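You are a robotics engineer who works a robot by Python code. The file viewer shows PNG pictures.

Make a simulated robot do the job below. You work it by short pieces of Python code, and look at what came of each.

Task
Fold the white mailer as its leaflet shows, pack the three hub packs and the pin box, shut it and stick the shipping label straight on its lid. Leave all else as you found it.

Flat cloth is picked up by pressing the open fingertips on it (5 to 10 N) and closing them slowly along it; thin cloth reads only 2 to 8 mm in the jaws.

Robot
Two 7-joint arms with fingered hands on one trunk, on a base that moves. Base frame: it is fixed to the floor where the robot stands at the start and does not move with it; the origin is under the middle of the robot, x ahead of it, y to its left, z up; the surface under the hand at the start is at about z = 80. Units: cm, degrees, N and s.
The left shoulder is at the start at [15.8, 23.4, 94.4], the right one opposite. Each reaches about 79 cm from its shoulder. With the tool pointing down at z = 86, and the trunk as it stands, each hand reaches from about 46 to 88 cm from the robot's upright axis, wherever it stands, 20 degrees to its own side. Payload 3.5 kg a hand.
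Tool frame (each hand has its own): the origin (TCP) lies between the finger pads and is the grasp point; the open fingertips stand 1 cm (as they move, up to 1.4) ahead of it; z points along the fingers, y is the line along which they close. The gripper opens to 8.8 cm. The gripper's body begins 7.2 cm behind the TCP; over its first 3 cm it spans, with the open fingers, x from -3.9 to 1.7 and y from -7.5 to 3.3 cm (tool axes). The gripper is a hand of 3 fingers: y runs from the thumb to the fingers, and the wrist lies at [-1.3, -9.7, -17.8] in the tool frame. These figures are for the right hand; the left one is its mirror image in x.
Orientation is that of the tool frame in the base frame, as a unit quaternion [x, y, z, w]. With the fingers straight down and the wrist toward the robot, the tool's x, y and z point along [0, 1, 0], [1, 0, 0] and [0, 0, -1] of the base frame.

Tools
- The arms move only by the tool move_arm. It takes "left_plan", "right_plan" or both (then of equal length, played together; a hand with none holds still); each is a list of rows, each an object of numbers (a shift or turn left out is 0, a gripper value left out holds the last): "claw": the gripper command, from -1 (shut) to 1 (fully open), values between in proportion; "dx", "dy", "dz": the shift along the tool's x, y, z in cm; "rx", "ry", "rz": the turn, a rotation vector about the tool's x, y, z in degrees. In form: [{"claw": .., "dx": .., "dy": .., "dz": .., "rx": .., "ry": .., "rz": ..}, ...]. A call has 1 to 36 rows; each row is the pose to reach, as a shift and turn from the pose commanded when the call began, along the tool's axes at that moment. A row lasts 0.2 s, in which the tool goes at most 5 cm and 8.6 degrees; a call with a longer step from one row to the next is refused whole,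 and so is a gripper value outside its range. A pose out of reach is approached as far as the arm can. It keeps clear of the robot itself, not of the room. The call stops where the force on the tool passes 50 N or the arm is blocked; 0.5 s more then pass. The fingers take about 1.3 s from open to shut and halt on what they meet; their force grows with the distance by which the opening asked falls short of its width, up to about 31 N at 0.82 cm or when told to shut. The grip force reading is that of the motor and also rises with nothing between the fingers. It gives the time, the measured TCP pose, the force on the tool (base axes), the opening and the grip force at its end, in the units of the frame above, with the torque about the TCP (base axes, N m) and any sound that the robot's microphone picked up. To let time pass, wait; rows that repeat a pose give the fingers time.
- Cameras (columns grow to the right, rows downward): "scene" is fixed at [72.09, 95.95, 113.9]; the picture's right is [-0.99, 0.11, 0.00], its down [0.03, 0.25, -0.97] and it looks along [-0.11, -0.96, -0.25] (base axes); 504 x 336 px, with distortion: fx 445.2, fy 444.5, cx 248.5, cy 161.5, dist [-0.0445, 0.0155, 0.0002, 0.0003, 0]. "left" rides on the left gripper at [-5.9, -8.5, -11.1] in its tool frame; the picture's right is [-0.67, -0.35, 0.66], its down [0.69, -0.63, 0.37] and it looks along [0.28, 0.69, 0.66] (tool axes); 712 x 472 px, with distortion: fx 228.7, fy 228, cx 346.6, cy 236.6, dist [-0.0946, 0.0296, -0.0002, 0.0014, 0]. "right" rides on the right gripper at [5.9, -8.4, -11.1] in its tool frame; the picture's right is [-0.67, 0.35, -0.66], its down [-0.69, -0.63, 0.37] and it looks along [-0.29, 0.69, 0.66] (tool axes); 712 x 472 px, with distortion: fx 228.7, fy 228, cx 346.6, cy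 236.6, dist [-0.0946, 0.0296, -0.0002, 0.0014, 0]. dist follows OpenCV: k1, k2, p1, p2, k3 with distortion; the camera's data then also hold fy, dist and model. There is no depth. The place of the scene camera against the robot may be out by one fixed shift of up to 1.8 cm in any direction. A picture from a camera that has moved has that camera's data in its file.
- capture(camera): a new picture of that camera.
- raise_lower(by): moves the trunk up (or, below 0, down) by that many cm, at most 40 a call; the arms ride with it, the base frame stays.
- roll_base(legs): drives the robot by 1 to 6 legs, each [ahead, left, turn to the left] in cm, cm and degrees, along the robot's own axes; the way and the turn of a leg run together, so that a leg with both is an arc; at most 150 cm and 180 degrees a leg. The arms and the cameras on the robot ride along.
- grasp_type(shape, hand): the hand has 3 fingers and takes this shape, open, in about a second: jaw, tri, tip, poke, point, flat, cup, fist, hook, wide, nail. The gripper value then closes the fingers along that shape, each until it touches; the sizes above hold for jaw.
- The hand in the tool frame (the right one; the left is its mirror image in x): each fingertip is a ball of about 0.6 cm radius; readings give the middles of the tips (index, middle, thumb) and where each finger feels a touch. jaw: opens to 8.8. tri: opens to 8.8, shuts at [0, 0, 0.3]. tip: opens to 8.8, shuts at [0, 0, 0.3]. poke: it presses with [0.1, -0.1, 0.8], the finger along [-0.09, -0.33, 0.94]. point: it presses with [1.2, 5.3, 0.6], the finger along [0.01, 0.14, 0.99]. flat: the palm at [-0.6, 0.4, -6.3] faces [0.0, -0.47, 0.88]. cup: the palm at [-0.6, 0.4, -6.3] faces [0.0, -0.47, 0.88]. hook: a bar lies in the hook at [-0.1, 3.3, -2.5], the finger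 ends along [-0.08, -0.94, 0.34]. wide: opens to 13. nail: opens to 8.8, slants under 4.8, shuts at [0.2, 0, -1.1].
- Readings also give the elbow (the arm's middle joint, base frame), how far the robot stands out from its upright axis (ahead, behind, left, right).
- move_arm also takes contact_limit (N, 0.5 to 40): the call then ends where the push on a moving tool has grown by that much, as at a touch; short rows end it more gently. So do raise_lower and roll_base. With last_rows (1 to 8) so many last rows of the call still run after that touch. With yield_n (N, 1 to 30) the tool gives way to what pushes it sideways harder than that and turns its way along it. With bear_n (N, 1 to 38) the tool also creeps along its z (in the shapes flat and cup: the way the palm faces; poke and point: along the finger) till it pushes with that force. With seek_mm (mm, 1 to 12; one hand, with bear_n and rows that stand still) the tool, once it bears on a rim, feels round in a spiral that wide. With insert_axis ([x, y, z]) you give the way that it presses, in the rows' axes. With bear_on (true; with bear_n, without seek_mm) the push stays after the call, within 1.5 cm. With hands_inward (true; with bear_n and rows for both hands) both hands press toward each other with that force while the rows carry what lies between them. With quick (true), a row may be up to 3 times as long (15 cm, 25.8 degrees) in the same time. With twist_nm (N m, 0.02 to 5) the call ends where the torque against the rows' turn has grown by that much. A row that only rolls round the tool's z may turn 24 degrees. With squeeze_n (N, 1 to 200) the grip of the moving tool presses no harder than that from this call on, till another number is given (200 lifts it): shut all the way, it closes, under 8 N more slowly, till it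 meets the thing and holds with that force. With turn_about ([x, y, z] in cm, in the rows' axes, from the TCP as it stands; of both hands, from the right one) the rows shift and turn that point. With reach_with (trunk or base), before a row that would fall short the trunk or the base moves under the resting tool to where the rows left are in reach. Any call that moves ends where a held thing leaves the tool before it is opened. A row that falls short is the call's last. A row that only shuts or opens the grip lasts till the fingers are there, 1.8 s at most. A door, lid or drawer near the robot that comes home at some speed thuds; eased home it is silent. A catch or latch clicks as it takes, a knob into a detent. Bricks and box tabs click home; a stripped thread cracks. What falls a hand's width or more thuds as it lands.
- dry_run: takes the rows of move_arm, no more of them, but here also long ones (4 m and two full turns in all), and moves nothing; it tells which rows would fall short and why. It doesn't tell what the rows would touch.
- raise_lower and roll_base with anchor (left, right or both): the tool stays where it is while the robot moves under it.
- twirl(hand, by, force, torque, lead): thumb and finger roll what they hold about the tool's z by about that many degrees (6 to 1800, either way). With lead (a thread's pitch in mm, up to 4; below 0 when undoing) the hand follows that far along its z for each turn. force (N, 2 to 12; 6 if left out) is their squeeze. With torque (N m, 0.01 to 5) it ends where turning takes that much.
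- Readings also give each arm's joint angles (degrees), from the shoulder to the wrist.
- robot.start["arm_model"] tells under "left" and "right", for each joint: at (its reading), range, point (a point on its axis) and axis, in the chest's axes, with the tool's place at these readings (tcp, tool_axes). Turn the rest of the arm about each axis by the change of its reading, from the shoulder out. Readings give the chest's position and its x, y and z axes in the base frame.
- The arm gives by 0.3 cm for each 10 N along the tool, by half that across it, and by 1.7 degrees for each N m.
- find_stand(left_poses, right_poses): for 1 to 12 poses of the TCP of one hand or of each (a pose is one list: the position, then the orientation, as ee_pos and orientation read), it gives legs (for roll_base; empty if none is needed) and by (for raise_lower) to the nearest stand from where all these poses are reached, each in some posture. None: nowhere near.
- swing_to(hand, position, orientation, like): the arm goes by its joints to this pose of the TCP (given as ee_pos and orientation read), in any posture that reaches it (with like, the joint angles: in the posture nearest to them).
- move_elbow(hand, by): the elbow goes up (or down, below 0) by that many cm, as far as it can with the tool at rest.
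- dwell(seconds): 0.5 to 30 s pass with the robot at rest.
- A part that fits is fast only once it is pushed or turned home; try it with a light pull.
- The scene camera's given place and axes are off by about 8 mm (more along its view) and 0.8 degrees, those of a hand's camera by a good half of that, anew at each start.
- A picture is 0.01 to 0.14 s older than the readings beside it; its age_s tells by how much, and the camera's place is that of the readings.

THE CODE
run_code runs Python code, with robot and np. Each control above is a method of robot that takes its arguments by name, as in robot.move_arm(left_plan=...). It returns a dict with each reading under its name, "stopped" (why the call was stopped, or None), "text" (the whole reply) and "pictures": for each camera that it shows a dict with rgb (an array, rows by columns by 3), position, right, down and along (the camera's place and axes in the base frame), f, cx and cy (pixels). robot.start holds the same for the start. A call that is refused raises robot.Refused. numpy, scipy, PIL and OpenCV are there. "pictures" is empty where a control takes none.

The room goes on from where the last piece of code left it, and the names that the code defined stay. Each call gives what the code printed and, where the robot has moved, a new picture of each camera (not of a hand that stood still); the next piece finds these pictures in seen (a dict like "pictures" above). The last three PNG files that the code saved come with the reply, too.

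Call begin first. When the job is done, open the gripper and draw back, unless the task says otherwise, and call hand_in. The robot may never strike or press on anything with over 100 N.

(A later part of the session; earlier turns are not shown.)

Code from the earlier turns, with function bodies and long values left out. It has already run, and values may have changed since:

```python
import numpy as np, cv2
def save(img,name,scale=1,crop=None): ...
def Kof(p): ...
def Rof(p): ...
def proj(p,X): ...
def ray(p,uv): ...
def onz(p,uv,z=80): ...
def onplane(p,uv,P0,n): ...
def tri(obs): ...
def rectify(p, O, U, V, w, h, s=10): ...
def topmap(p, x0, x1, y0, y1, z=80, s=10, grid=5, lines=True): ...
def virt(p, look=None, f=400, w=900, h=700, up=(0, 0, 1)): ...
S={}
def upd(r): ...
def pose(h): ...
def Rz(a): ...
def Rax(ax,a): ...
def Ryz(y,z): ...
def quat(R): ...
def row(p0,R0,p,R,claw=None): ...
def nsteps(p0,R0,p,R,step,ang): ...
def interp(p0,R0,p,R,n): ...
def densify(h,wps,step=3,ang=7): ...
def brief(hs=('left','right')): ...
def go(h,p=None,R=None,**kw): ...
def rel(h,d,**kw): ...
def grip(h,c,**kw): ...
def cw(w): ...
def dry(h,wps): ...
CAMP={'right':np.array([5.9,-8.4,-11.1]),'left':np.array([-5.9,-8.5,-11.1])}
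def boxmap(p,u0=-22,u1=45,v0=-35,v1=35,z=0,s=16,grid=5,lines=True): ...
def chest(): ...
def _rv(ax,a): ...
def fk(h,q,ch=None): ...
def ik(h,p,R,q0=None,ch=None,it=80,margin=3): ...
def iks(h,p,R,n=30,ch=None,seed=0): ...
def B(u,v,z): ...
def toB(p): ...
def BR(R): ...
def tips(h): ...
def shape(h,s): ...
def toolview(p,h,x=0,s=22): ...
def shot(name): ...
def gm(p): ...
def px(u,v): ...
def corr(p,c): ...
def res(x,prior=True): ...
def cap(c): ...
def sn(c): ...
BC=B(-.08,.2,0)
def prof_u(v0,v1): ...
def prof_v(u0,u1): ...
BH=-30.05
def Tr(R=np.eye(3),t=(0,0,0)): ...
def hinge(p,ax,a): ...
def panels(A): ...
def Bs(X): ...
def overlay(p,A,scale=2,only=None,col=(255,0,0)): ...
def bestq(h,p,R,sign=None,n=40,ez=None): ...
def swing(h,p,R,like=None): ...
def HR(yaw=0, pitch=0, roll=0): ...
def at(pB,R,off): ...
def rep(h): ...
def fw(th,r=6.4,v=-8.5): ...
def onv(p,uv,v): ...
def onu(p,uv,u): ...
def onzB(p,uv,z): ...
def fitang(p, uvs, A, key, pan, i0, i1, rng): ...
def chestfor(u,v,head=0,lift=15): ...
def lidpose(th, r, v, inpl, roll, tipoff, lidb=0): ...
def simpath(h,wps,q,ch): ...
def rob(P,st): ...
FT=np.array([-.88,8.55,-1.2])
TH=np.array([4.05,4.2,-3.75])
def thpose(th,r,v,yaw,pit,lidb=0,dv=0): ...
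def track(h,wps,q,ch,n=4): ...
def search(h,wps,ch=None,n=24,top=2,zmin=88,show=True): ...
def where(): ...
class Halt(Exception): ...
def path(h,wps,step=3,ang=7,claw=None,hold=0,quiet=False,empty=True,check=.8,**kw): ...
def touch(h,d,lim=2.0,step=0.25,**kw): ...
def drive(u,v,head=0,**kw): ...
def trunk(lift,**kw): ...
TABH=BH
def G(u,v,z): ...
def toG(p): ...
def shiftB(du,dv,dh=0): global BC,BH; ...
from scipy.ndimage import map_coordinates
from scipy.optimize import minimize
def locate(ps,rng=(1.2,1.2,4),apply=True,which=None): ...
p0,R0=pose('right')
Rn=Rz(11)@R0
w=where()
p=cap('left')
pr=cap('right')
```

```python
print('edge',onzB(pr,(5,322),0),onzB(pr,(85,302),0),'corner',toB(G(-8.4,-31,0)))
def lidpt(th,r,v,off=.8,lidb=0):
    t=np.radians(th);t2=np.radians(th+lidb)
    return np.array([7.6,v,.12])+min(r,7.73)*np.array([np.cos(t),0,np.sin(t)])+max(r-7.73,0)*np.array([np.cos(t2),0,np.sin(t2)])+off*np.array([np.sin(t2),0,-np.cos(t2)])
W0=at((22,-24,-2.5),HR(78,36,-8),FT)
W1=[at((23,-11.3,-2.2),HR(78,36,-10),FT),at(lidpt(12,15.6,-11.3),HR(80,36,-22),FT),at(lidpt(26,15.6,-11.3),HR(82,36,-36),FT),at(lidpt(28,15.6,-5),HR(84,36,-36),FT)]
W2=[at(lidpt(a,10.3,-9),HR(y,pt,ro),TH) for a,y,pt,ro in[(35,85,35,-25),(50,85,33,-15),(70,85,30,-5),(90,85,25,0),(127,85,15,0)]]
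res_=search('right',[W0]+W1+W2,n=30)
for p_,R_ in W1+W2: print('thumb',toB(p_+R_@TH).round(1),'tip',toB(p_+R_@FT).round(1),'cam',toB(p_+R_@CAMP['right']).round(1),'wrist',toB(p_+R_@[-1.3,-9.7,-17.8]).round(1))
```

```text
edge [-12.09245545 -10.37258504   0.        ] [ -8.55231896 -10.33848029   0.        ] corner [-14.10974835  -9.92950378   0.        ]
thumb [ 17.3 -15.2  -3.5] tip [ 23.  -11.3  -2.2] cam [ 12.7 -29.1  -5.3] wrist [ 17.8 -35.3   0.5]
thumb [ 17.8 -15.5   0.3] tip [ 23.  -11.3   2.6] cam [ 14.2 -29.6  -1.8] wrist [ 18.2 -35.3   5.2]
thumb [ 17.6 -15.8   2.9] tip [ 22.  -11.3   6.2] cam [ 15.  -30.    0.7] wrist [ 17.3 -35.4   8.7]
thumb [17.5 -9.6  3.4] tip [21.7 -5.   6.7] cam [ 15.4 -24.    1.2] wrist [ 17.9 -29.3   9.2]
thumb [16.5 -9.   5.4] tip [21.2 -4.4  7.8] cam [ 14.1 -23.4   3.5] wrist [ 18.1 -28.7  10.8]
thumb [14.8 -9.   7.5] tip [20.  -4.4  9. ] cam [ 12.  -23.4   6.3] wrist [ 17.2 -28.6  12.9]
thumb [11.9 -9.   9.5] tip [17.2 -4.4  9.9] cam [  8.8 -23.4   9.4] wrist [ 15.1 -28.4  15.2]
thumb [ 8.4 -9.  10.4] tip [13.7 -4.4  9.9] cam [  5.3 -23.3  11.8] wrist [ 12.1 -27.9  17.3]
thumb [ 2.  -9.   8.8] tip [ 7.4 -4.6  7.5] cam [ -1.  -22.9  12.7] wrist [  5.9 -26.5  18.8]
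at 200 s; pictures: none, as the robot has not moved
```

```python
W0=at((22,-24,-2.5),HR(76,36,-8),FT)
W1=[at((22.5,-11.7,-2.2),HR(78,36,-10),FT),at(lidpt(12,15.2,-11.7),HR(79,36,-22),FT),at(lidpt(26,15.2,-11.7),HR(80,36,-36),FT),at(lidpt(28,15.2,-5.2),HR(80,36,-36),FT)]
print(where())
for st_ in[(-47.2,-5,1,8),(-47.2,-5,1,3),(-45,-5,1,5),(-45,-10,1,5),(-45,-10,10,5),(-45,-10,10,8)]:
    ch=chestfor(*st_);print(st_, toB(fk('right',np.zeros(7),ch)[2][1]).round(1))
    search('right',[W0]+W1+W2,ch,n=24,zmin=84)
```

```text
[-47.22  -5.88   1.1 ]
(-47.2, -5, 1, 8) [-37.2 -28.9  23. ]
(-47.2, -5, 1, 3) [-34.8 -28.9  16.9]
  cost 0.29 [71, 61, -58, 53, -39, 75, 50] [87, 54, -61, 72, -44, 49, 65] [107, 76, -85, 111, -57, 42, 122] elbow [-11. -48.   9.] [-11. -49.  24.]
  cost 2.16 [79, 64, -77, 53, -161, -73, -96] [106, 57, -97, 72, -156, -46, -117] [145, 66, -136, 110, -158, -32, -90] elbow [-10. -48.  11.] [-11. -43.  35.]
(-45, -5, 1, 5) [-33.6 -28.9  19.3]
  cost 0.32 [66, 60, -59, 54, -37, 73, 47] [82, 54, -62, 75, -41, 46, 63] [106, 75, -90, 114, -55, 36, 121] elbow [-11. -48.  10.] [-10. -49.  26.]
  cost 2.04 [74, 63, -76, 54, -161, -72, -100] [101, 57, -96, 75, -156, -43, -121] [139, 66, -134, 113, -158, -27, -96] elbow [-10. -48.  13.] [-10. -44.  36.]
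(-45, -10, 1, 5) [-33.6 -33.9  19.3]
  cost 1.50 [69, 60, -63, 62, -31, 62, 51] [87, 50, -69, 74, -36, 39, 65] [119, 66, -104, 112, -43, 25, 122] elbow [-10. -53.  11.] [ -7. -50.  30.]
  cost 2.88 [77, 62, -81, 62, -161, -61, -104] [103, 51, -97, 74, -155, -37, -123] [137, 60, -129, 112, -158, -21, -94] elbow [ -9. -53.  13.] [ -7. -45.  36.]
(-45, -10, 10, 5) [-30.  -31.8  19.3]
  cost 1.52 [52, 72, -50, 71, -28, 60, 51] [77, 65, -61, 86, -37, 35, 68] [111, 83, -98, 122, -58, 26, 133] elbow [-10. -54.  11.] [ -6. -51.  28.]
  cost 1.06 [42, 63, -25, 71, 161, -66, -81] [65, 57, -39, 86, 137, -45, -74] [83, 81, -63, 121, 121, -41, -15] elbow [-12. -53.   6.] [ -6. -52.  22.]
(-45, -10, 10, 8) [-31.4 -32.1  23. ]
  cost 1.42 [53, 64, -54, 60, -30, 65, 45] [72, 59, -62, 78, -35, 38, 61] [106, 78, -102, 117, -51, 22, 124] elbow [-10. -51.  13.] [ -6. -50.  31.]
  cost 0.86 [41, 49, -13, 59, 148, -78, -77] [56, 42, -23, 77, 125, -59, -71] [60, 67, -41, 116, 112, -55, -11] elbow [-12. -49.   6.] [ -8. -51.  16.]
at 200 s; pictures: none, as the robot has not moved
```

```python
assert toB(pose('left')[0])[2]>18 and toB(pose('right')[0])[2]>18
go('right',B(0,-36,22),HR(40),step=3)
trunk(3,contact_limit=10)
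def hold(h,uv,R,f=15,z0=3.0):
    go(h,B(uv[0],uv[1],z0),R,step=2,contact_limit=8)
    touch(h,[0,0,-z0+.2],2.5,quiet=True)
    r=upd(robot.move_arm(**{h+'_plan':[{}]*6},bear_n=f,bear_on=True)); rep(h)
grip('left',cw(6))
go('left',B(1.5,0,15),HR(-70))
hold('left',(1.5,0),HR(-70),15)
shape('right','flat')
Wp=at((16,-28,10),HR(72,30,0),FT)
res_=search('right',[Wp,W0]+W1+W2,n=30,zmin=84)
q0=[Q for c,Q in res_ if Q[0,5]>0][0][0]
swing('right',*Wp,like=q0)
print(dry('right',[W0]+W1+W2))
```

```text
right p [ 34.85 -81.35 102.05] y [ 0.93  0.37 -0.  ] z [-0. -0. -1.] F [0.5, 0.2, 0.1] w 4.03 ff 0.1 q [41, 99, 4, 115, 136, -88, 26] stop None
trunk [-8.0, 37.5] None
left p [ 47.42 -24.98  95.12] y [ 0.16 -0.99 -0.  ] z [ 0.  0. -1.] F [0.8, 0.1, 0.4] w 6.05 ff 0.1 q [64, 124, -28, 127, 162, -66, -18] stop None
left p [ 47.41 -47.72  94.84] y [ 0.03 -1.   -0.  ] z [ 0.  0. -1.] F [-0.7, -0.2, 0.0] w 6.05 ff 0.2 q [100, 60, -43, 115, 126, -92, 37] stop None
left p [ 48.03 -47.82  83.11] y [ 0.02 -1.    0.01] z [-0.   -0.01 -1.  ] F [-0.4, 0.0, 0.1] w 6.05 ff 0.1 q [82, 56, -44, 120, 107, -84, 30] stop None
left tips(B) [[2.41, -3.68, 1.06], [3.74, -3.18, 1.1], [0.49, 3.45, 1.08]] F(B) [-1.5  1.2 14.3] touch ['left_touch: [-, [0.85, 3.55, 1.07], [-0.35, -4.24, 0.9]]']
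  cost 0.20 [66, 86, -46, 83, -42, 67, 82] [77, 52, -50, 76, -55, 41, 65] [98, 73, -73, 109, -67, 47, 126] elbow [-19. -56.  17.] [-11. -50.  21.]
  cost 2.09 [104, 90, -100, 84, -161, -64, -82] [99, 59, -90, 76, -158, -34, -134] [143, 65, -134, 108, -158, -32, -90] elbow [-18. -55.  24.] [-11. -43.  35.]
right p [ 47.9  -83.79  84.64] y [0.52 0.69 0.5 ] z [ 0.3   0.4  -0.87] F [0.6, -0.2, 0.1] w 0.0 ff 0.1 q [65, 87, -46, 85, -42, 66, 82] stop None
every row is in reach
right fingertips at the last pose, as now bent (base frame): [[49.6, -54.0, 88.3], [51.8, -54.0, 88.0], [46.0, -56.5, 89.1]]
at 224 s; pictures: scene, right, left
```

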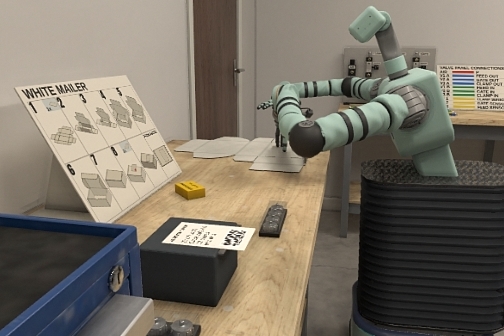

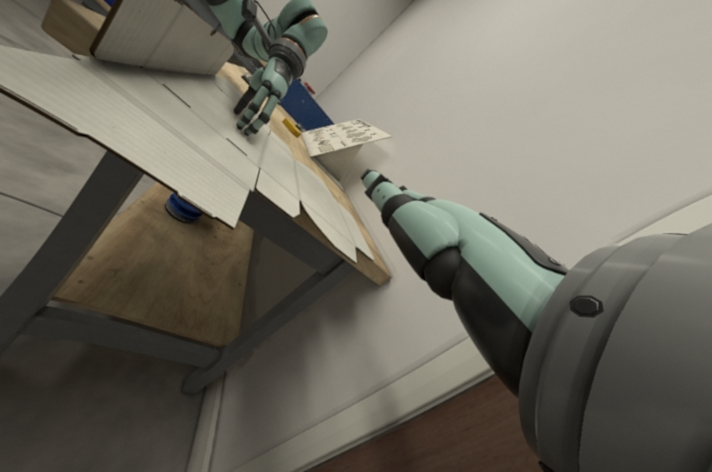

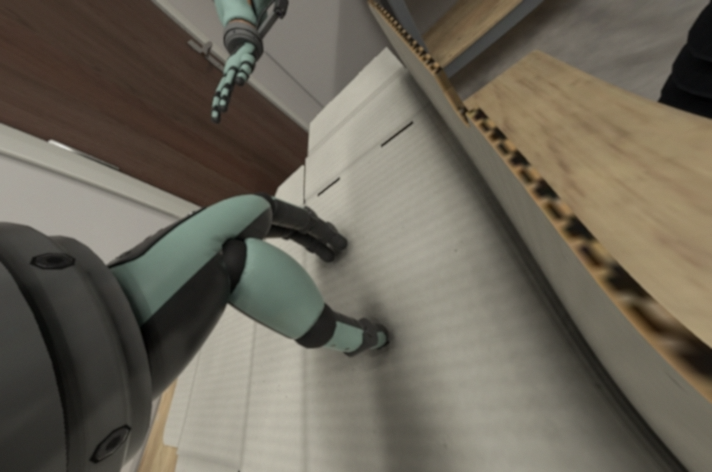

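```python
print(S['right_fingertips'])
path('right',[W0],step=2,contact_limit=6); rep('right')
path('right',[W1[0]],step=1,contact_limit=4); rep('right')
save(cap('right')['rgb'],'b.png')
for w in W1[1:3]:
    path('right',[w],step=.6,ang=3,hold=2,quiet=True); rep('right'); rep('left')
save(overlay(cap('right'),dict(F=87,K=26),2),'a.png')
```

```text
[[1.02, 8.09, -2.12], [-0.98, 8.94, -1.59], [3.37, 4.78, -3.84]]
right p [ 56.31 -82.37  71.58] y [0.36 0.73 0.58] z [ 0.41  0.44 -0.8 ] F [-0.2, 0.1, -0.4] w 0.0 ff 0.1 q [68, 58, -49, 52, -48, 76, 53] stop None
right tips(B) [[19.99, -24.45, -2.16], [22.15, -23.95, -1.82], [16.93, -27.5, -3.03]] F(B) [-0.2  0.  -0.4] touch []
right p [ 60.58 -70.86  71.61] y [0.32 0.75 0.58] z [ 0.42  0.44 -0.79] F [0.1, -0.1, -0.7] w 0.0 ff 0.0 q [71, 51, -51, 63, -49, 57, 66] stop None
right tips(B) [[20.04, -12.19, -2.17], [22.17, -11.63, -1.75], [17.1, -15.32, -3.14]] F(B) [ 0.1 -0.1 -0.7] touch []
right tips(B) [[20.89, -12.31, 2.29], [22.93, -11.68, 3.0], [18.27, -15.58, 0.92]] F(B) [ 1.4  0.7 -1.2] touch ['right_touch: [-, [-1.06, 6.34, -4.55], -]']
left tips(B) [[2.4, -3.62, 1.11], [3.81, -3.06, 1.02], [0.46, 3.51, 1.08]] F(B) [-0.6  0.3 13.4] touch ['left_touch: [-, [0.76, 3.68, 1.06], [-0.29, -4.08, 0.88]]']
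right tips(B) [[19.53, -12.28, 5.11], [21.13, -11.61, 6.43], [17.32, -15.62, 3.28]] F(B) [ 0.2 -0.8 -1.9] touch ['right_touch: [-, [-0.97, 8.38, -3.29], -]']
left tips(B) [[2.41, -3.79, 1.03], [3.82, -3.24, 0.95], [0.52, 3.32, 0.99]] F(B) [-0.5  0.  15.3] touch ['left_touch: [-, [0.9, 3.69, 1.05], [-0.31, -4.12, 0.9]]']
at 242 s; pictures: scene, right, b.png, a.png
```

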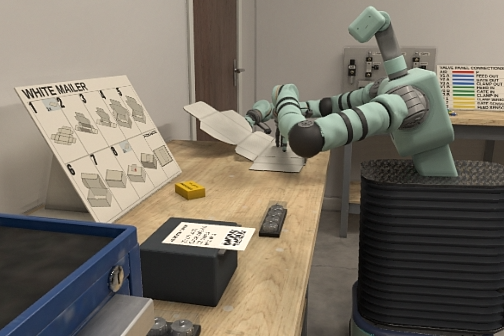

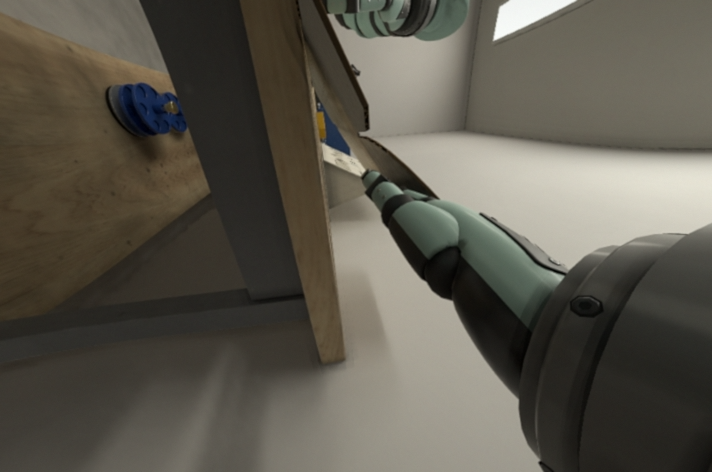

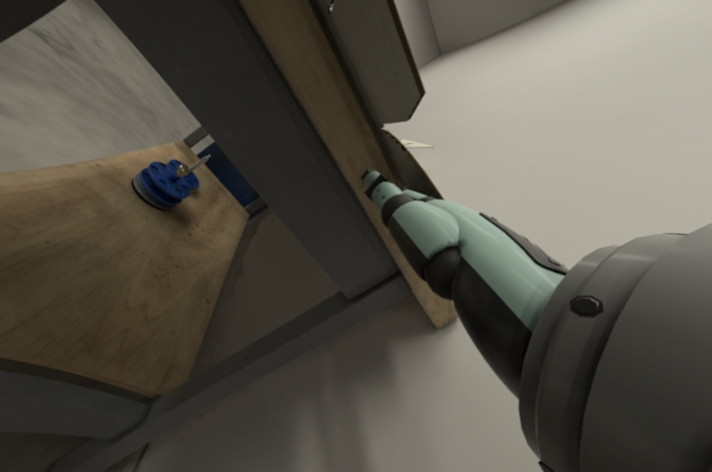

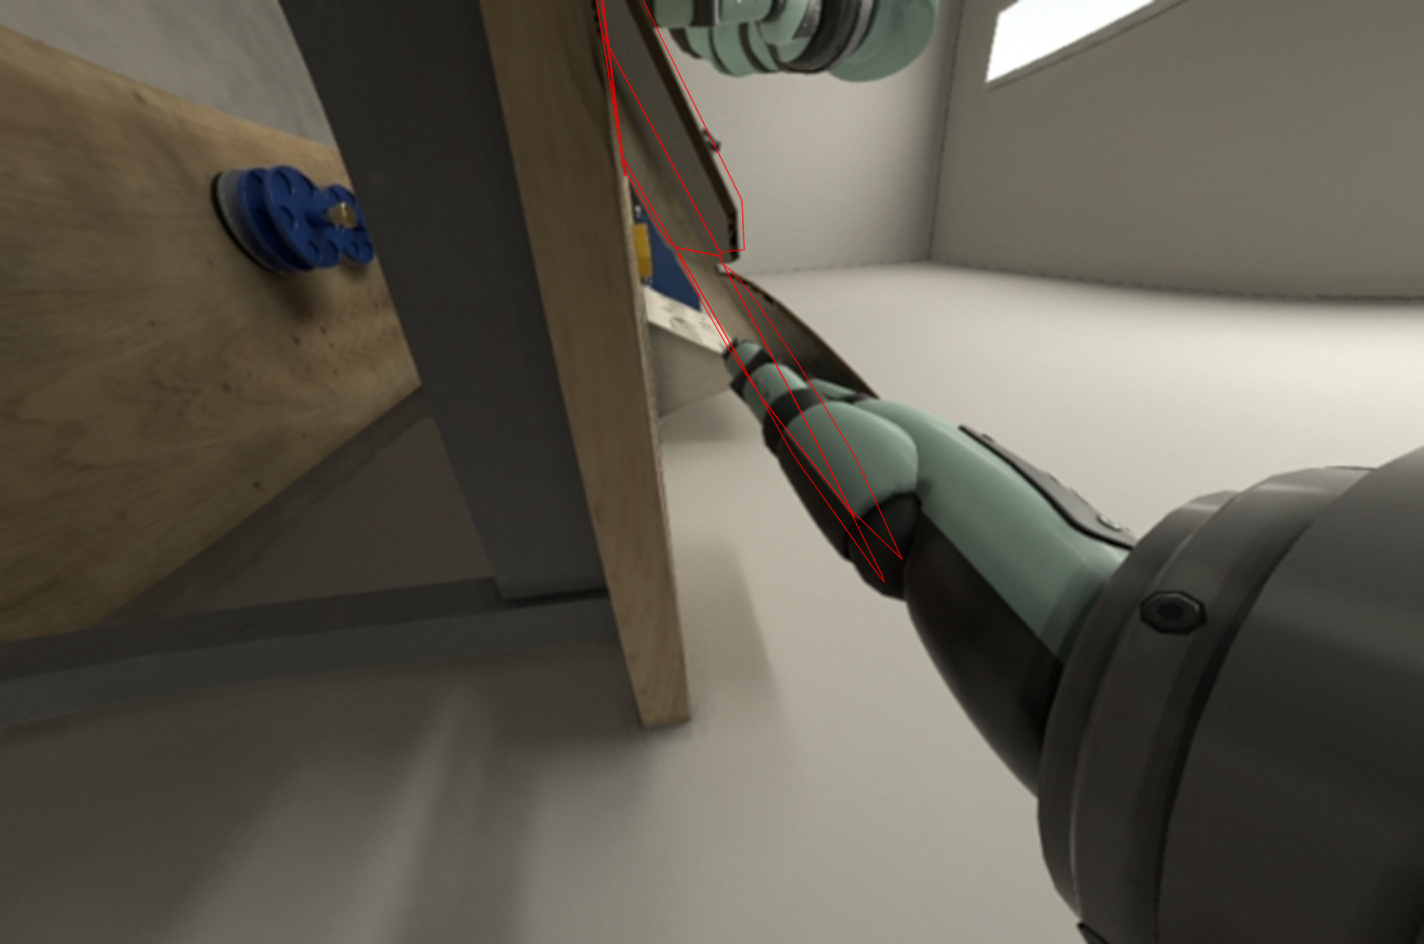

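```python
TH=np.array(S['right_fingertips'][2]); print(S['right_fingertips'])
path('right',[at(lidpt(28,15.2,-5.2),HR(80,36,-36),FT)],step=.6,ang=3,hold=2,quiet=True); rep('right')
for a,y,pt,ro in[(38,85,35,-28),(50,85,33,-18),(62,85,31,-10),(75,85,30,-5)]:
    path('right',[at(lidpt(a,10.3,-8.5),HR(y,pt,ro),TH)],step=.6,ang=3,hold=2,quiet=True); rep('right')
rep('left')
save(overlay(cap('right'),dict(F=87,K=72,lid=5),2),'a.png')
```

```text
[[1.02, 8.09, -2.12], [-0.93, 8.98, -1.73], [3.37, 4.78, -3.84]]
right tips(B) [[19.49, -5.76, 5.9], [21.09, -5.07, 7.21], [17.32, -9.12, 4.05]] F(B) [ 1.3  0.2 -1.6] touch []
right tips(B) [[18.19, -5.05, 7.48], [19.93, -4.22, 8.39], [16.04, -8.58, 5.94]] F(B) [ 0.8 -1.8 -2.7] touch ['right_touch: [[1.02, 3.95, -6.4], -, -]']
right tips(B) [[17.41, -4.92, 8.37], [19.3, -4.11, 8.95], [14.97, -8.44, 7.32]] F(B) [ 2.4  0.2 -2.5] touch ['right_touch: [-, -, [4.07, 5.25, -3.93]]']
right tips(B) [[15.69, -4.92, 9.51], [17.65, -4.13, 9.79], [13.16, -8.52, 9.0]] F(B) [ 1.9 -0.1 -1.4] touch ['right_touch: [-, -, [3.93, 4.67, -4.3]]']
right tips(B) [[13.65, -5.01, 10.27], [15.63, -4.2, 10.36], [10.9, -8.54, 9.98]] F(B) [ 1.8  0.5 -0.5] touch ['right_touch: [-, -, [3.92, 4.65, -4.34]]']
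left tips(B) [[2.4, -3.76, 1.0], [3.81, -3.21, 0.91], [0.52, 3.22, 1.04]] F(B) [ 0.7 -0.1 13.4] touch ['left_touch: [-, [0.82, 3.6, 0.96], [-0.24, -4.13, 0.91]]']
at 252 s; pictures: scene, right, a.png
```

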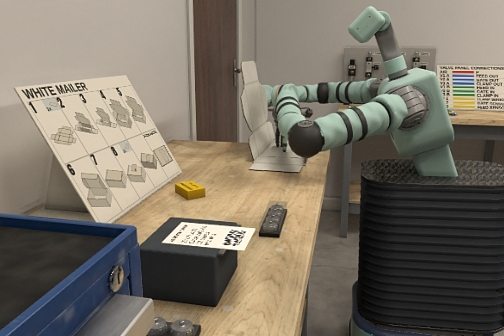

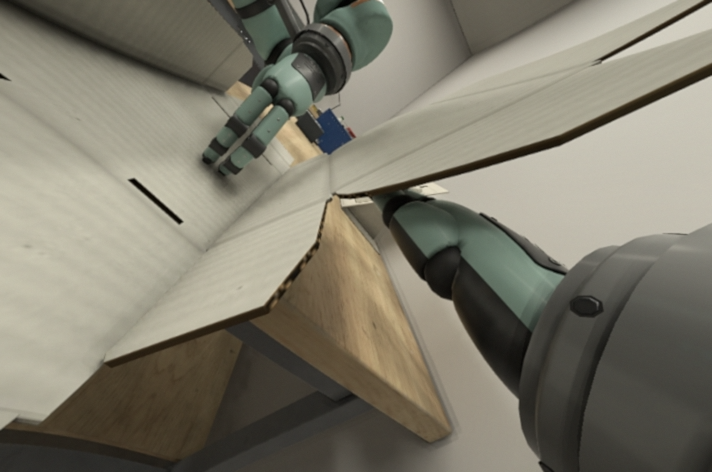

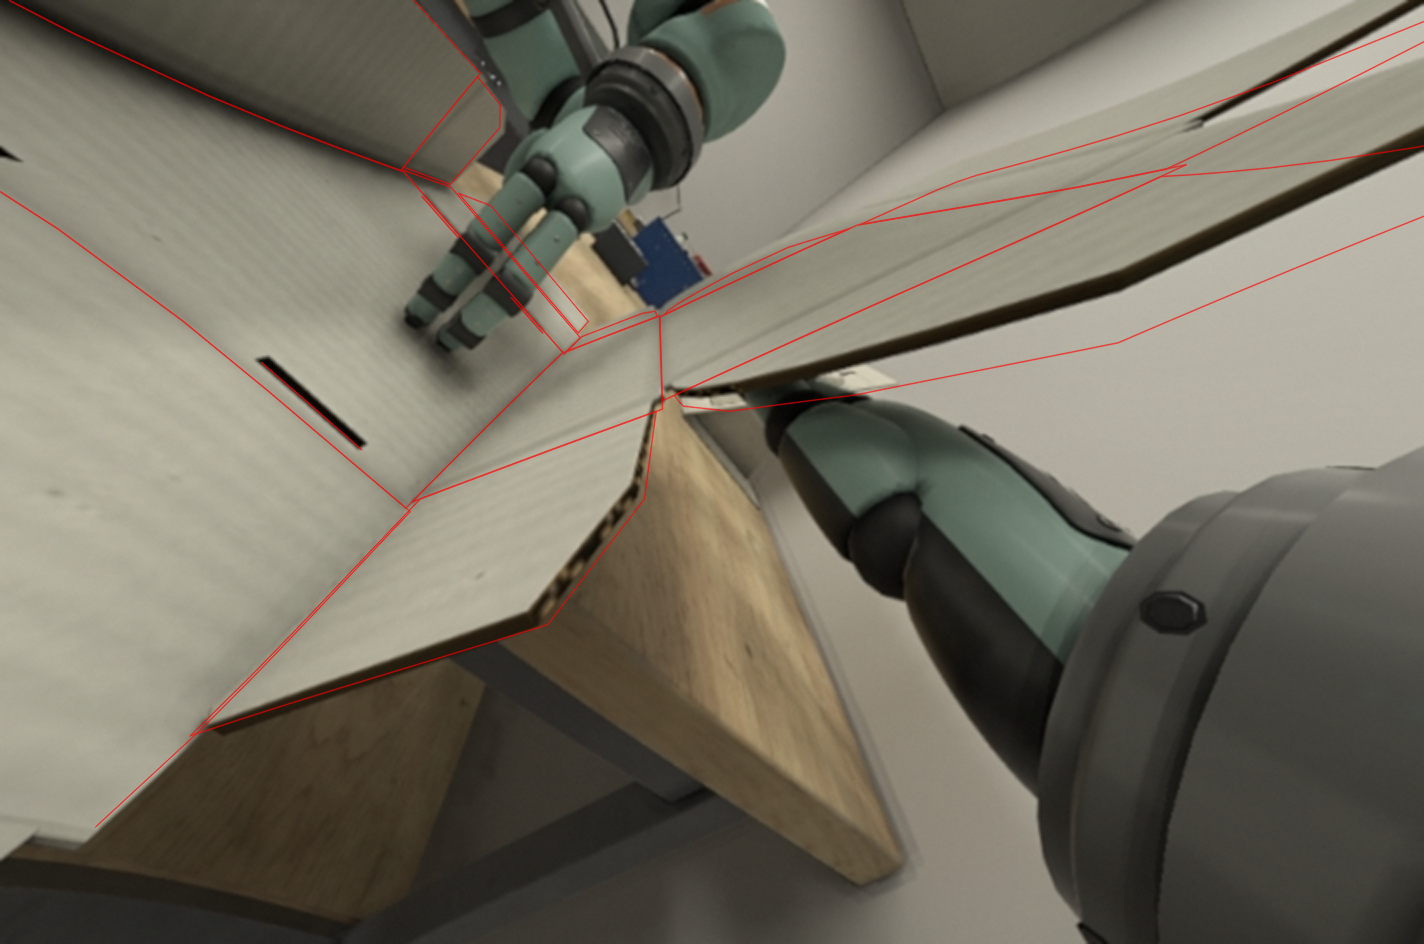

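```python
path('right',[at(lidpt(88,10.3,-8.5),HR(85,26,0),TH)],step=.6,ang=3,hold=2,quiet=True); rep('right')
path('right',[at(lidpt(a,10.3,-8.5),HR(y,pt,ro),TH) for a,y,pt,ro in[(75,85,30,-5),(62,85,31,-10),(42,85,34,-24)]],step=1,ang=4,hold=2,quiet=True); rep('right')
rel('left',[0,0,3],step=1)
go('left',B(0,10,13),HR(-80,5),step=2)
shape('left','flat'); print(S['left_fingertips'])
FL=np.array(S['left_fingertips'][1])
wl=[at((-1,8.5,10),HR(-90,15),FL),at((-1,8.5,.9),HR(-90,15),FL)]
print(dry('left',wl))
save(overlay(cap('right'),dict(F=87,K=55),2),'a.png')
```

```text
right tips(B) [[11.4, -5.02, 10.29], [13.38, -4.23, 10.17], [8.57, -8.67, 10.48]] F(B) [ 1.2 -0.1 -0.6] touch ['right_touch: [-, -, [4.14, 4.59, -4.25]]']
right tips(B) [[18.17, -4.84, 7.9], [19.99, -4.03, 8.68], [16.03, -8.38, 6.65]] F(B) [-0.2 -0.5 -0.4] touch []
left p [ 47.91 -47.98  83.65] y [ 0.02 -1.    0.01] z [-0.   -0.01 -1.  ] F [0.0, 0.1, 0.1] w 5.96 ff 0.1 q [83, 57, -44, 120, 107, -84, 31] stop None
left p [ 49.44 -37.76  93.2 ] y [-0.14 -0.99  0.09] z [-0.01 -0.09 -1.  ] F [0.0, -0.2, 0.1] w 6.01 ff 0.1 q [79, 76, -26, 119, 140, -88, 9] stop None
[[-1.05, 7.96, -1.87], [0.96, 8.3, -1.14], [-3.9, 4.46, -3.76]]
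every row is in reach
left fingertips at the last pose, as now bent (base frame): [[46.4, -37.8, 81.5], [48.1, -39.0, 80.8], [44.8, -33.2, 82.4]]
at 261 s; pictures: scene, right, left, a.png
```

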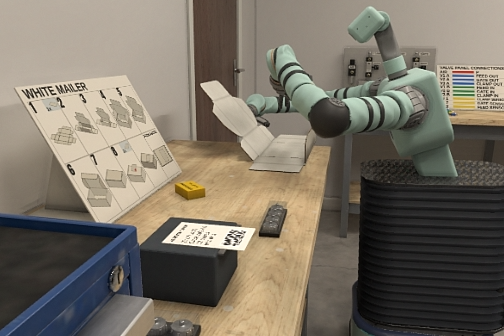

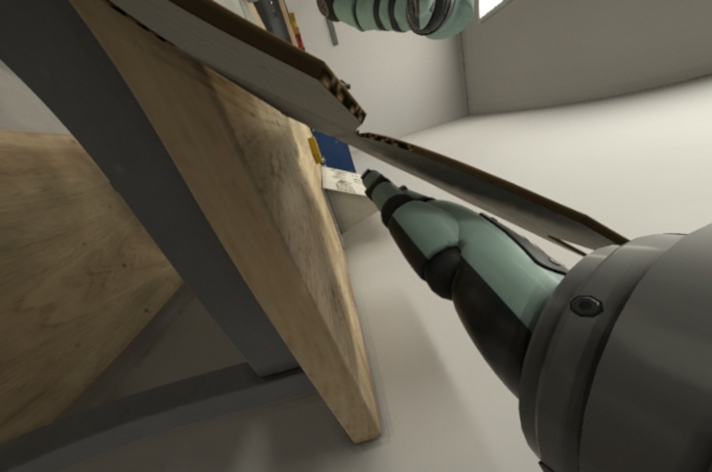

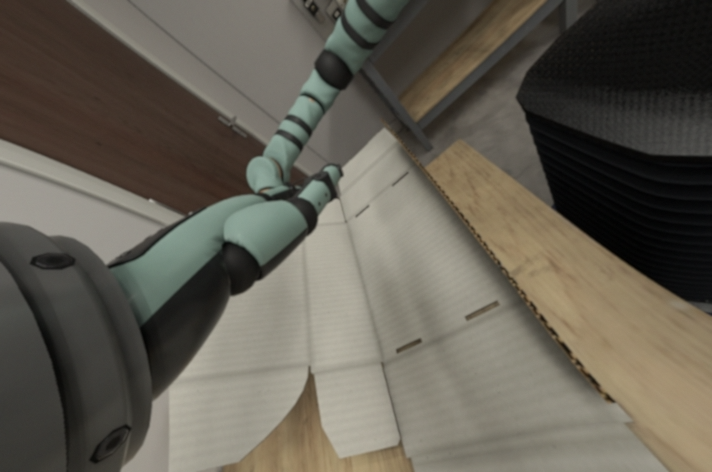

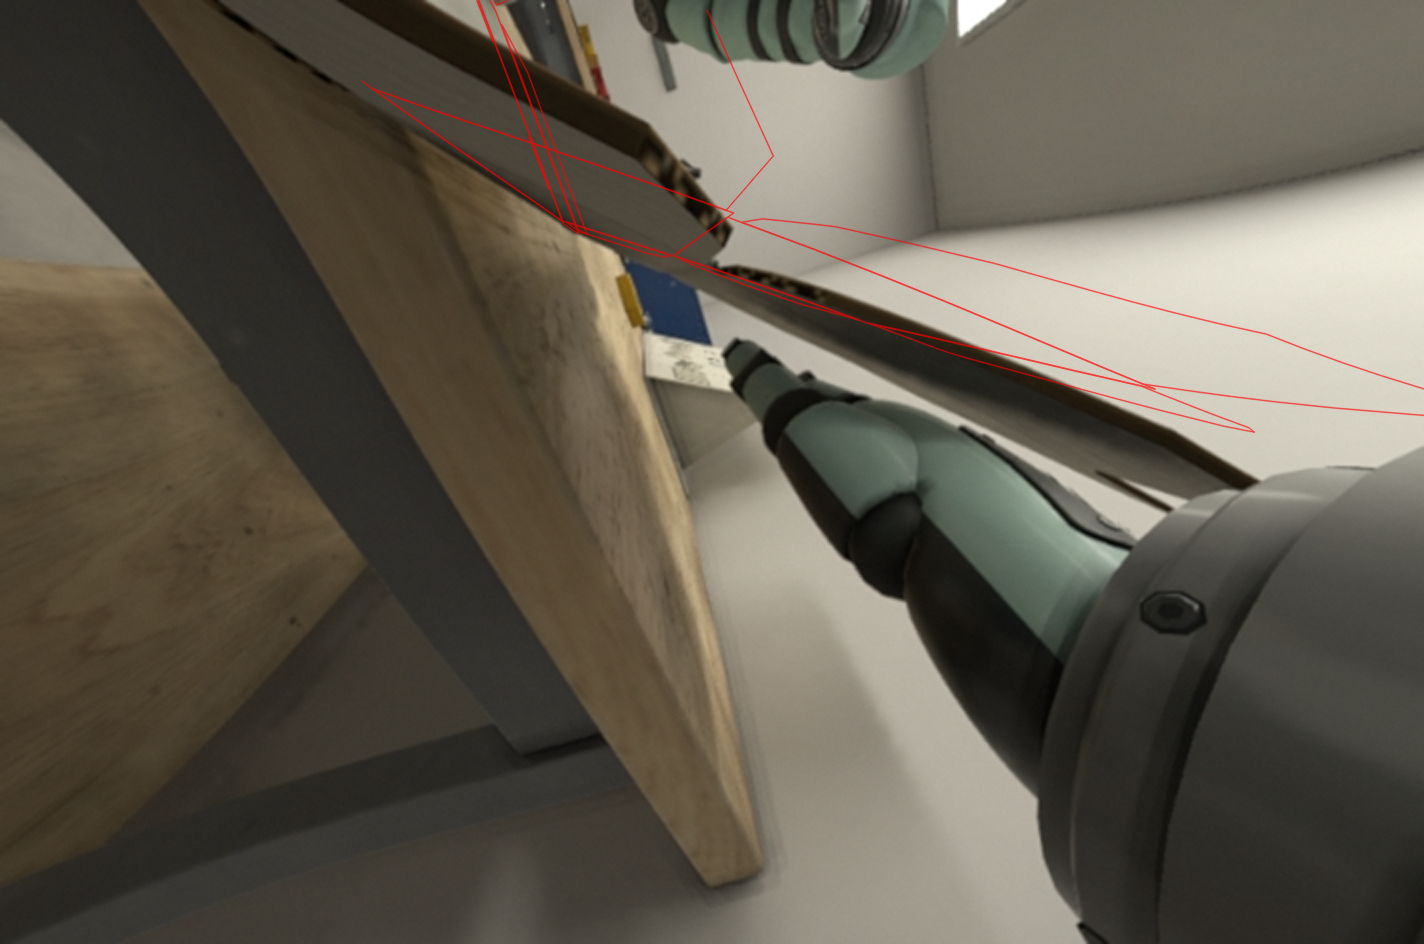

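```python
locate(sn('left'),rng=(.8,.6,2))
path('left',[at((-.8,8,10),HR(-90,13),FL),at((-.8,8,2.5),HR(-90,13),FL)],step=1.5,contact_limit=6)
touch('left',[0,0,-2.5],2.5); rep('left')
r=upd(robot.move_arm(left_plan=[{}]*10,bear_n=16,bear_on=True)); brief('left'); rep('left'); print(S['left_fingertips'], toB(pose('left')[0]+pose('left')[1]@CAMP['left']))
save(cap('scene')['rgb'],'a.png',5,(200,70,380,200))
```

```text
locate [-0.32 -0.11  0.14] [0.47 0.23 0.39 0.24]
 box in G [  3.12 -18.6    0.  ] 11.8
left p [ 49.2  -31.5   79.39] y [-0.3  -0.93  0.22] z [-0.07 -0.21 -0.98] F [-0.4, -0.2, -0.1] w 8.06 ff 0.0 q [40, 72, -11, 118, 139, -84, -26] stop None
left p [ 49.17 -31.74  76.99] y [-0.3  -0.93  0.22] z [-0.07 -0.21 -0.97] F [0.6, 0.5, 0.7] w 8.06 ff 0.0 q [38, 70, -12, 117, 136, -83, -29] stop None
left tips(B) [[-2.7, 8.52, 0.75], [-0.78, 7.44, 0.63], [-5.11, 11.96, 1.92]] F(B) [0.4 0.7 0.7] touch ['left_touch: [-, [0.89, 8.93, -1.33], -]']
left p [ 49.28 -31.53  76.17] y [-0.3  -0.92  0.26] z [-0.08 -0.25 -0.97] F [-1.4, -1.6, 16.7] w 0.0 ff 0.0 q [36, 68, -11, 115, 137, -82, -32] stop None
left tips(B) [[-2.68, 8.67, 0.56], [-0.78, 7.64, 0.62], [-5.1, 12.39, 1.22]] F(B) [-0.8 -2.  16.7] touch ['left_touch: [[-1.04, 8.23, -2.06], [0.94, 9.24, -1.66], -]']
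[[-0.95, 8.29, -2.32], [0.94, 9.31, -2.09], [-3.34, 4.86, -3.94]] [-7.78281844 27.12974949  4.64699316]
at 272 s; pictures: scene, left, a.png
```

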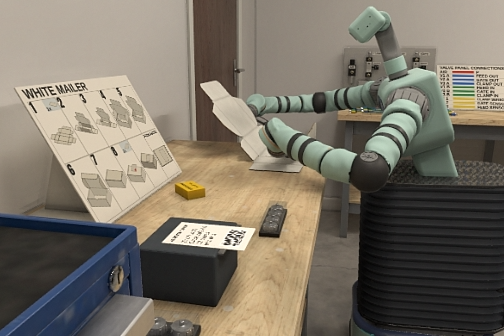

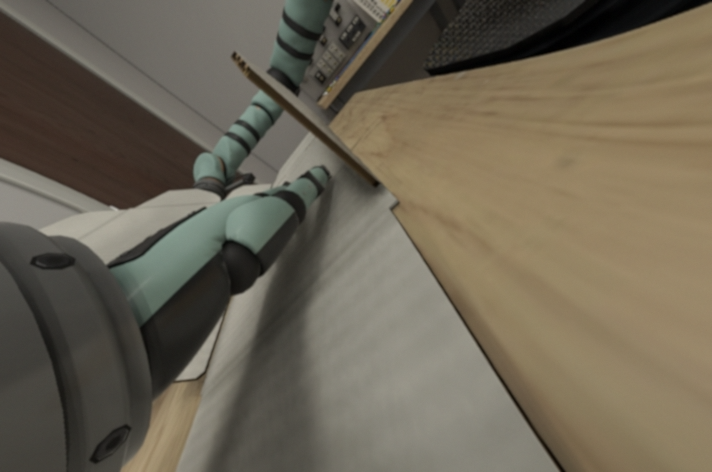

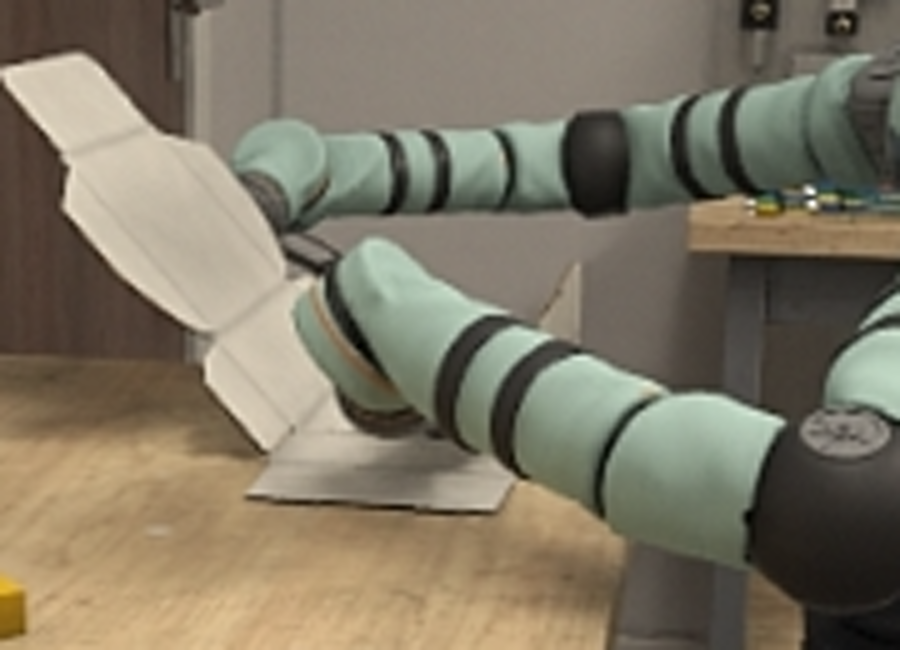

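```python
print(toB(S['left_elbow']))
def kpose(a): 
    y,pt,ro=[np.interp(a,[42,62,75,90,127],x) for x in([85]*5,[34,31,30,25,15],[-24,-10,-5,0,0])]
    return at(lidpt(a,9.8,-8.5),HR(y,pt,ro),TH)
for al in[(55,65,75,88),(95,105),(112,120)]:
    path('right',[kpose(a) for a in al],step=.6,ang=3,hold=3,quiet=True); rep('right'); rep('left')
pa=cap('right'); save(overlay(pa,dict(F=87,K=118,lid=5),1.6),'a.png')
save(cap('scene')['rgb'],'c.png',5,(200,70,380,200))
path('right',[kpose(a) for a in (110,100,90,80,72)],step=1,ang=4,hold=3,quiet=True); rep('right')
pb=cap('right'); save(overlay(pb,dict(F=87,K=84),1.6),'b.png')
```

```text
[-24.6513979   45.15025919   6.14      ]
right tips(B) [[11.33, -5.31, 9.94], [13.3, -4.51, 9.82], [8.66, -8.98, 10.11]] F(B) [ 1.7 -0.1  1.4] touch ['right_touch: [-, -, [4.06, 4.64, -4.42]]']
left tips(B) [[-2.64, 8.64, 0.69], [-0.94, 7.77, 0.44], [-5.15, 12.19, 1.6]] F(B) [ 0.2 -3.9 14.5] touch ['left_touch: [[-0.92, 8.0, -1.72], [0.96, 8.9, -1.4], -]']
right tips(B) [[8.58, -5.0, 9.3], [10.56, -4.22, 9.09], [5.99, -8.52, 9.84]] F(B) [ 1.1 -1.   0.5] touch ['right_touch: [-, -, [3.85, 4.41, -3.51]]']
left tips(B) [[-2.77, 8.71, 0.48], [-0.85, 7.77, 0.46], [-5.14, 12.23, 1.61]] F(B) [-1.  -2.1 16.8] touch ['left_touch: [[-0.98, 7.96, -1.62], [0.93, 8.96, -1.28], -]']
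right tips(B) [[5.96, -4.9, 8.24], [7.93, -4.14, 7.95], [4.15, -8.29, 9.15]] F(B) [1.9 1.5 0.2] touch ['right_touch: [-, -, [3.16, 4.57, -3.52]]']
left tips(B) [[-2.79, 8.76, 0.51], [-0.86, 7.78, 0.45], [-5.15, 12.24, 1.57]] F(B) [-0.2 -2.4 15.8] touch ['left_touch: [[-0.97, 7.86, -1.54], [0.91, 8.96, -1.35], -]']
right tips(B) [[14.02, -4.8, 9.73], [15.99, -3.99, 9.87], [11.44, -8.34, 9.48]] F(B) [ 0.9  0.3 -0.6] touch []
at 285 s; pictures: scene, right, left, a.png, c.png, b.png
```

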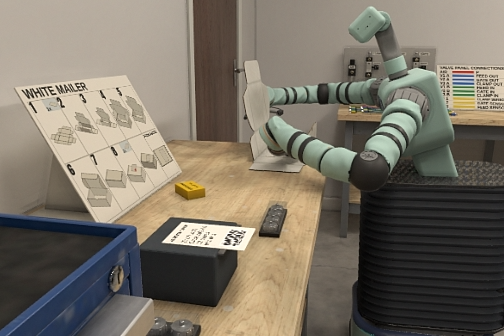

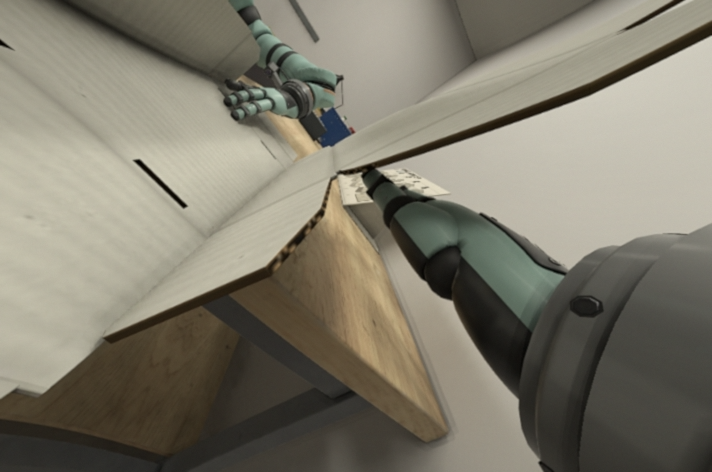

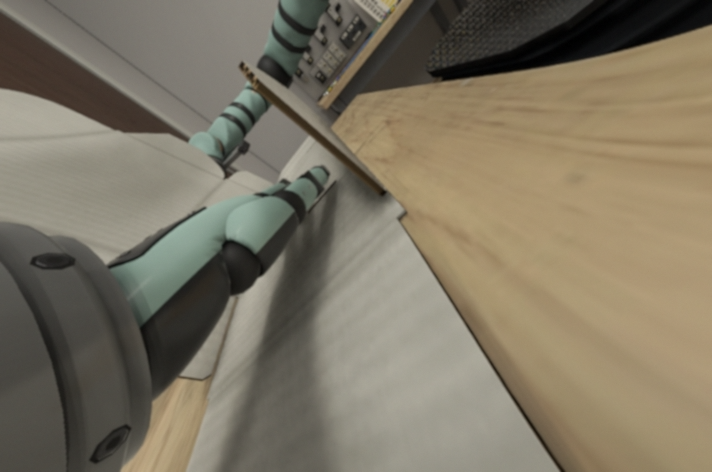

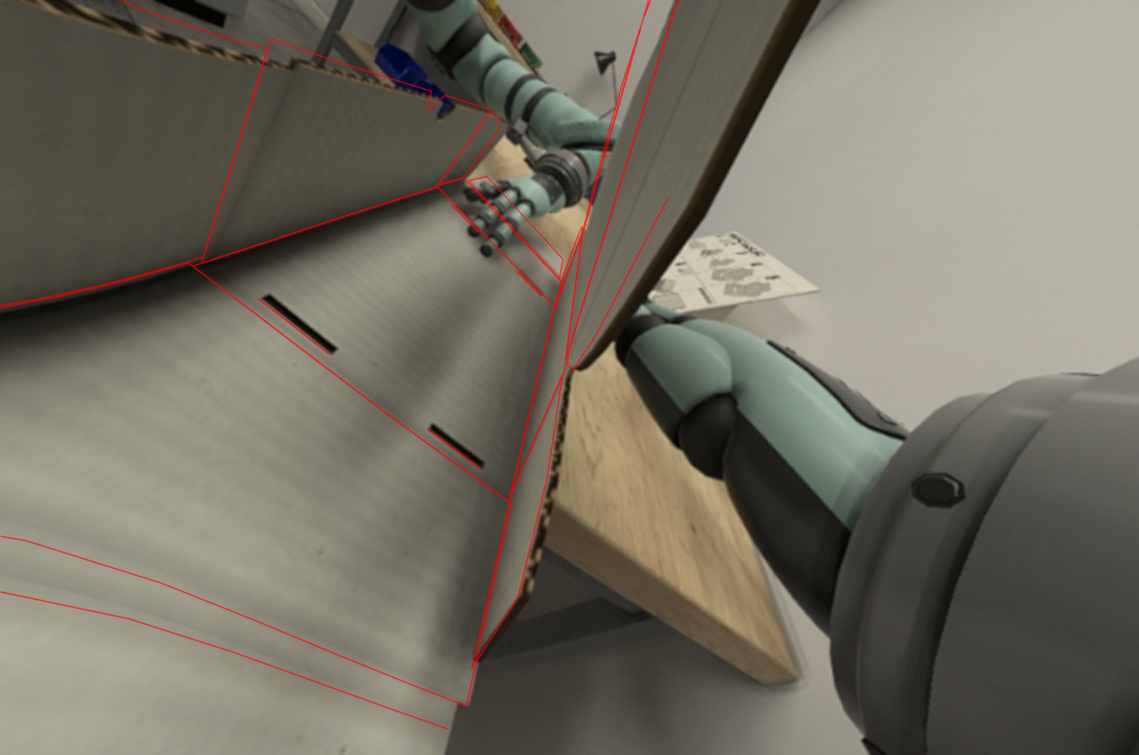

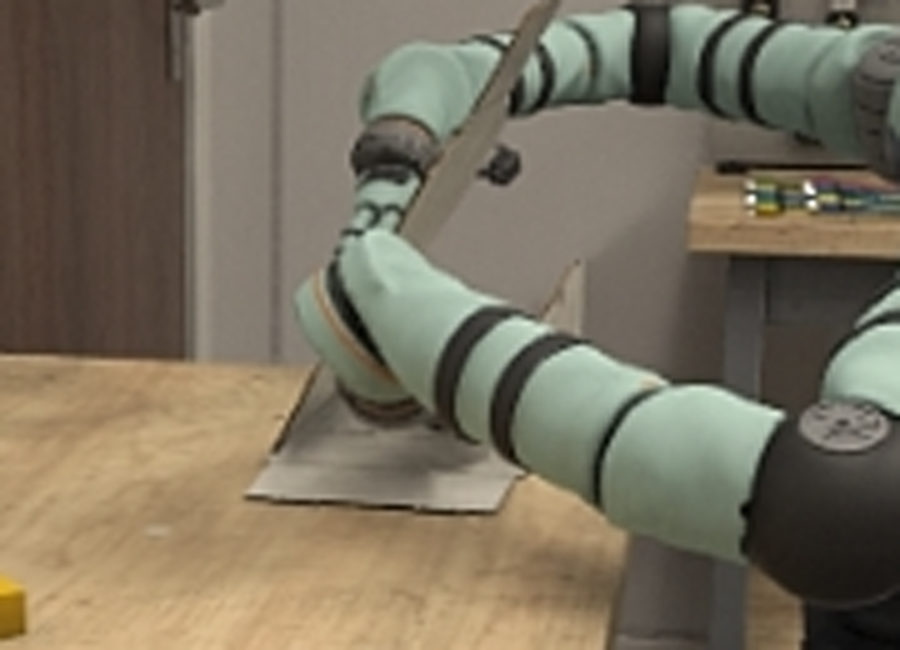

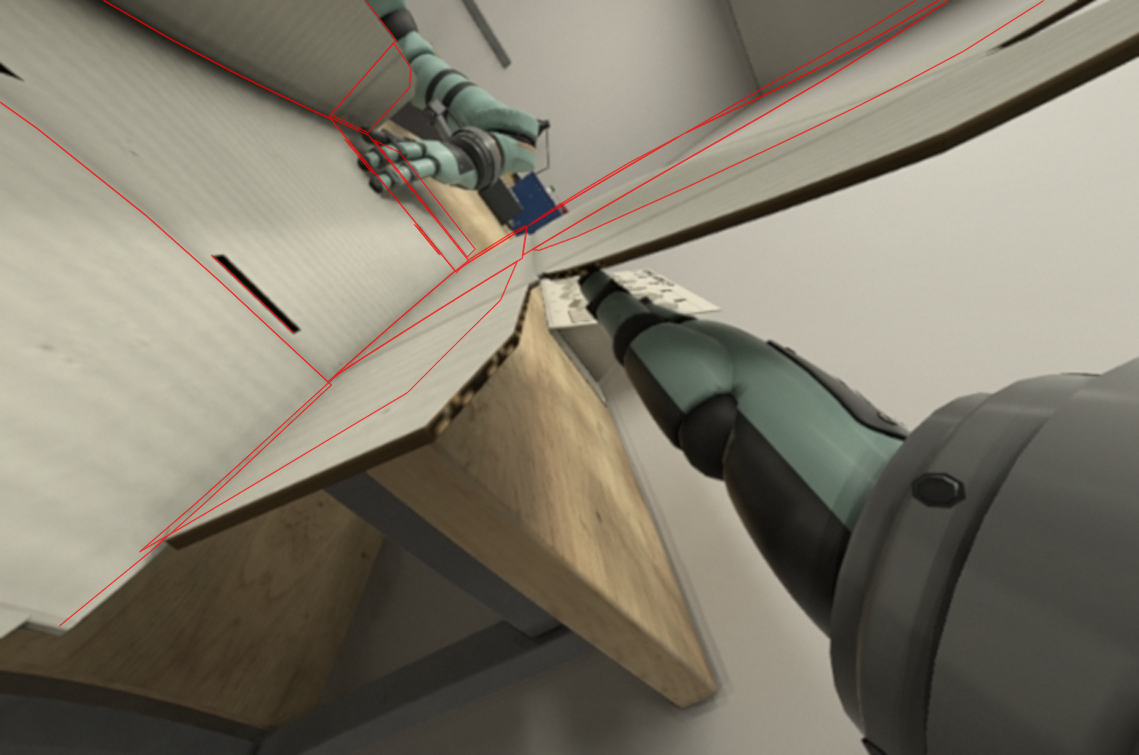

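```python
print(fitang(pb,np.array([(200,528),(400,438)])/1.6,{},'K','eKR',1,2,(60,110)),fitang(pa,np.array([(495,640),(520,600)])/1.6,{},'K','eKR',1,2,(100,130)))
path('right',[kpose(a) for a in (85,100,112,120,126,131)],step=.6,ang=3,hold=3,quiet=True); rep('right'); rep('left')
pa=cap('right'); save(overlay(pa,dict(F=91,K=126,lid=5),1.6),'a.png')
path('right',[kpose(a) for a in (120,110,100,90,80)],step=1,ang=4,hold=3,quiet=True); rep('right')
pb=cap('right'); save(overlay(pb,dict(F=91,K=88),1.6),'b.png')
```

```text
(np.float64(0.9012206534161604), np.float64(78.5)) (np.float64(1.2337319857122508), np.float64(116.75))
right tips(B) [[4.38, -5.32, 7.25], [6.36, -4.57, 6.95], [1.66, -8.87, 8.02]] F(B) [2.4 1.2 1.3] touch ['right_touch: [-, -, [3.93, 4.93, -3.3]]']
left tips(B) [[-2.71, 8.68, 0.7], [-0.83, 7.83, 0.55], [-5.13, 12.29, 1.66]] F(B) [-0.5 -2.9 17.5] touch ['left_touch: [[-0.93, 7.78, -1.59], [0.87, 8.82, -1.31], -]']
right tips(B) [[12.76, -4.99, 9.74], [14.74, -4.19, 9.75], [10.05, -8.62, 9.53]] F(B) [ 1.  -0.2  0.8] touch []
at 294 s; pictures: scene, right, left, a.png, b.png
```

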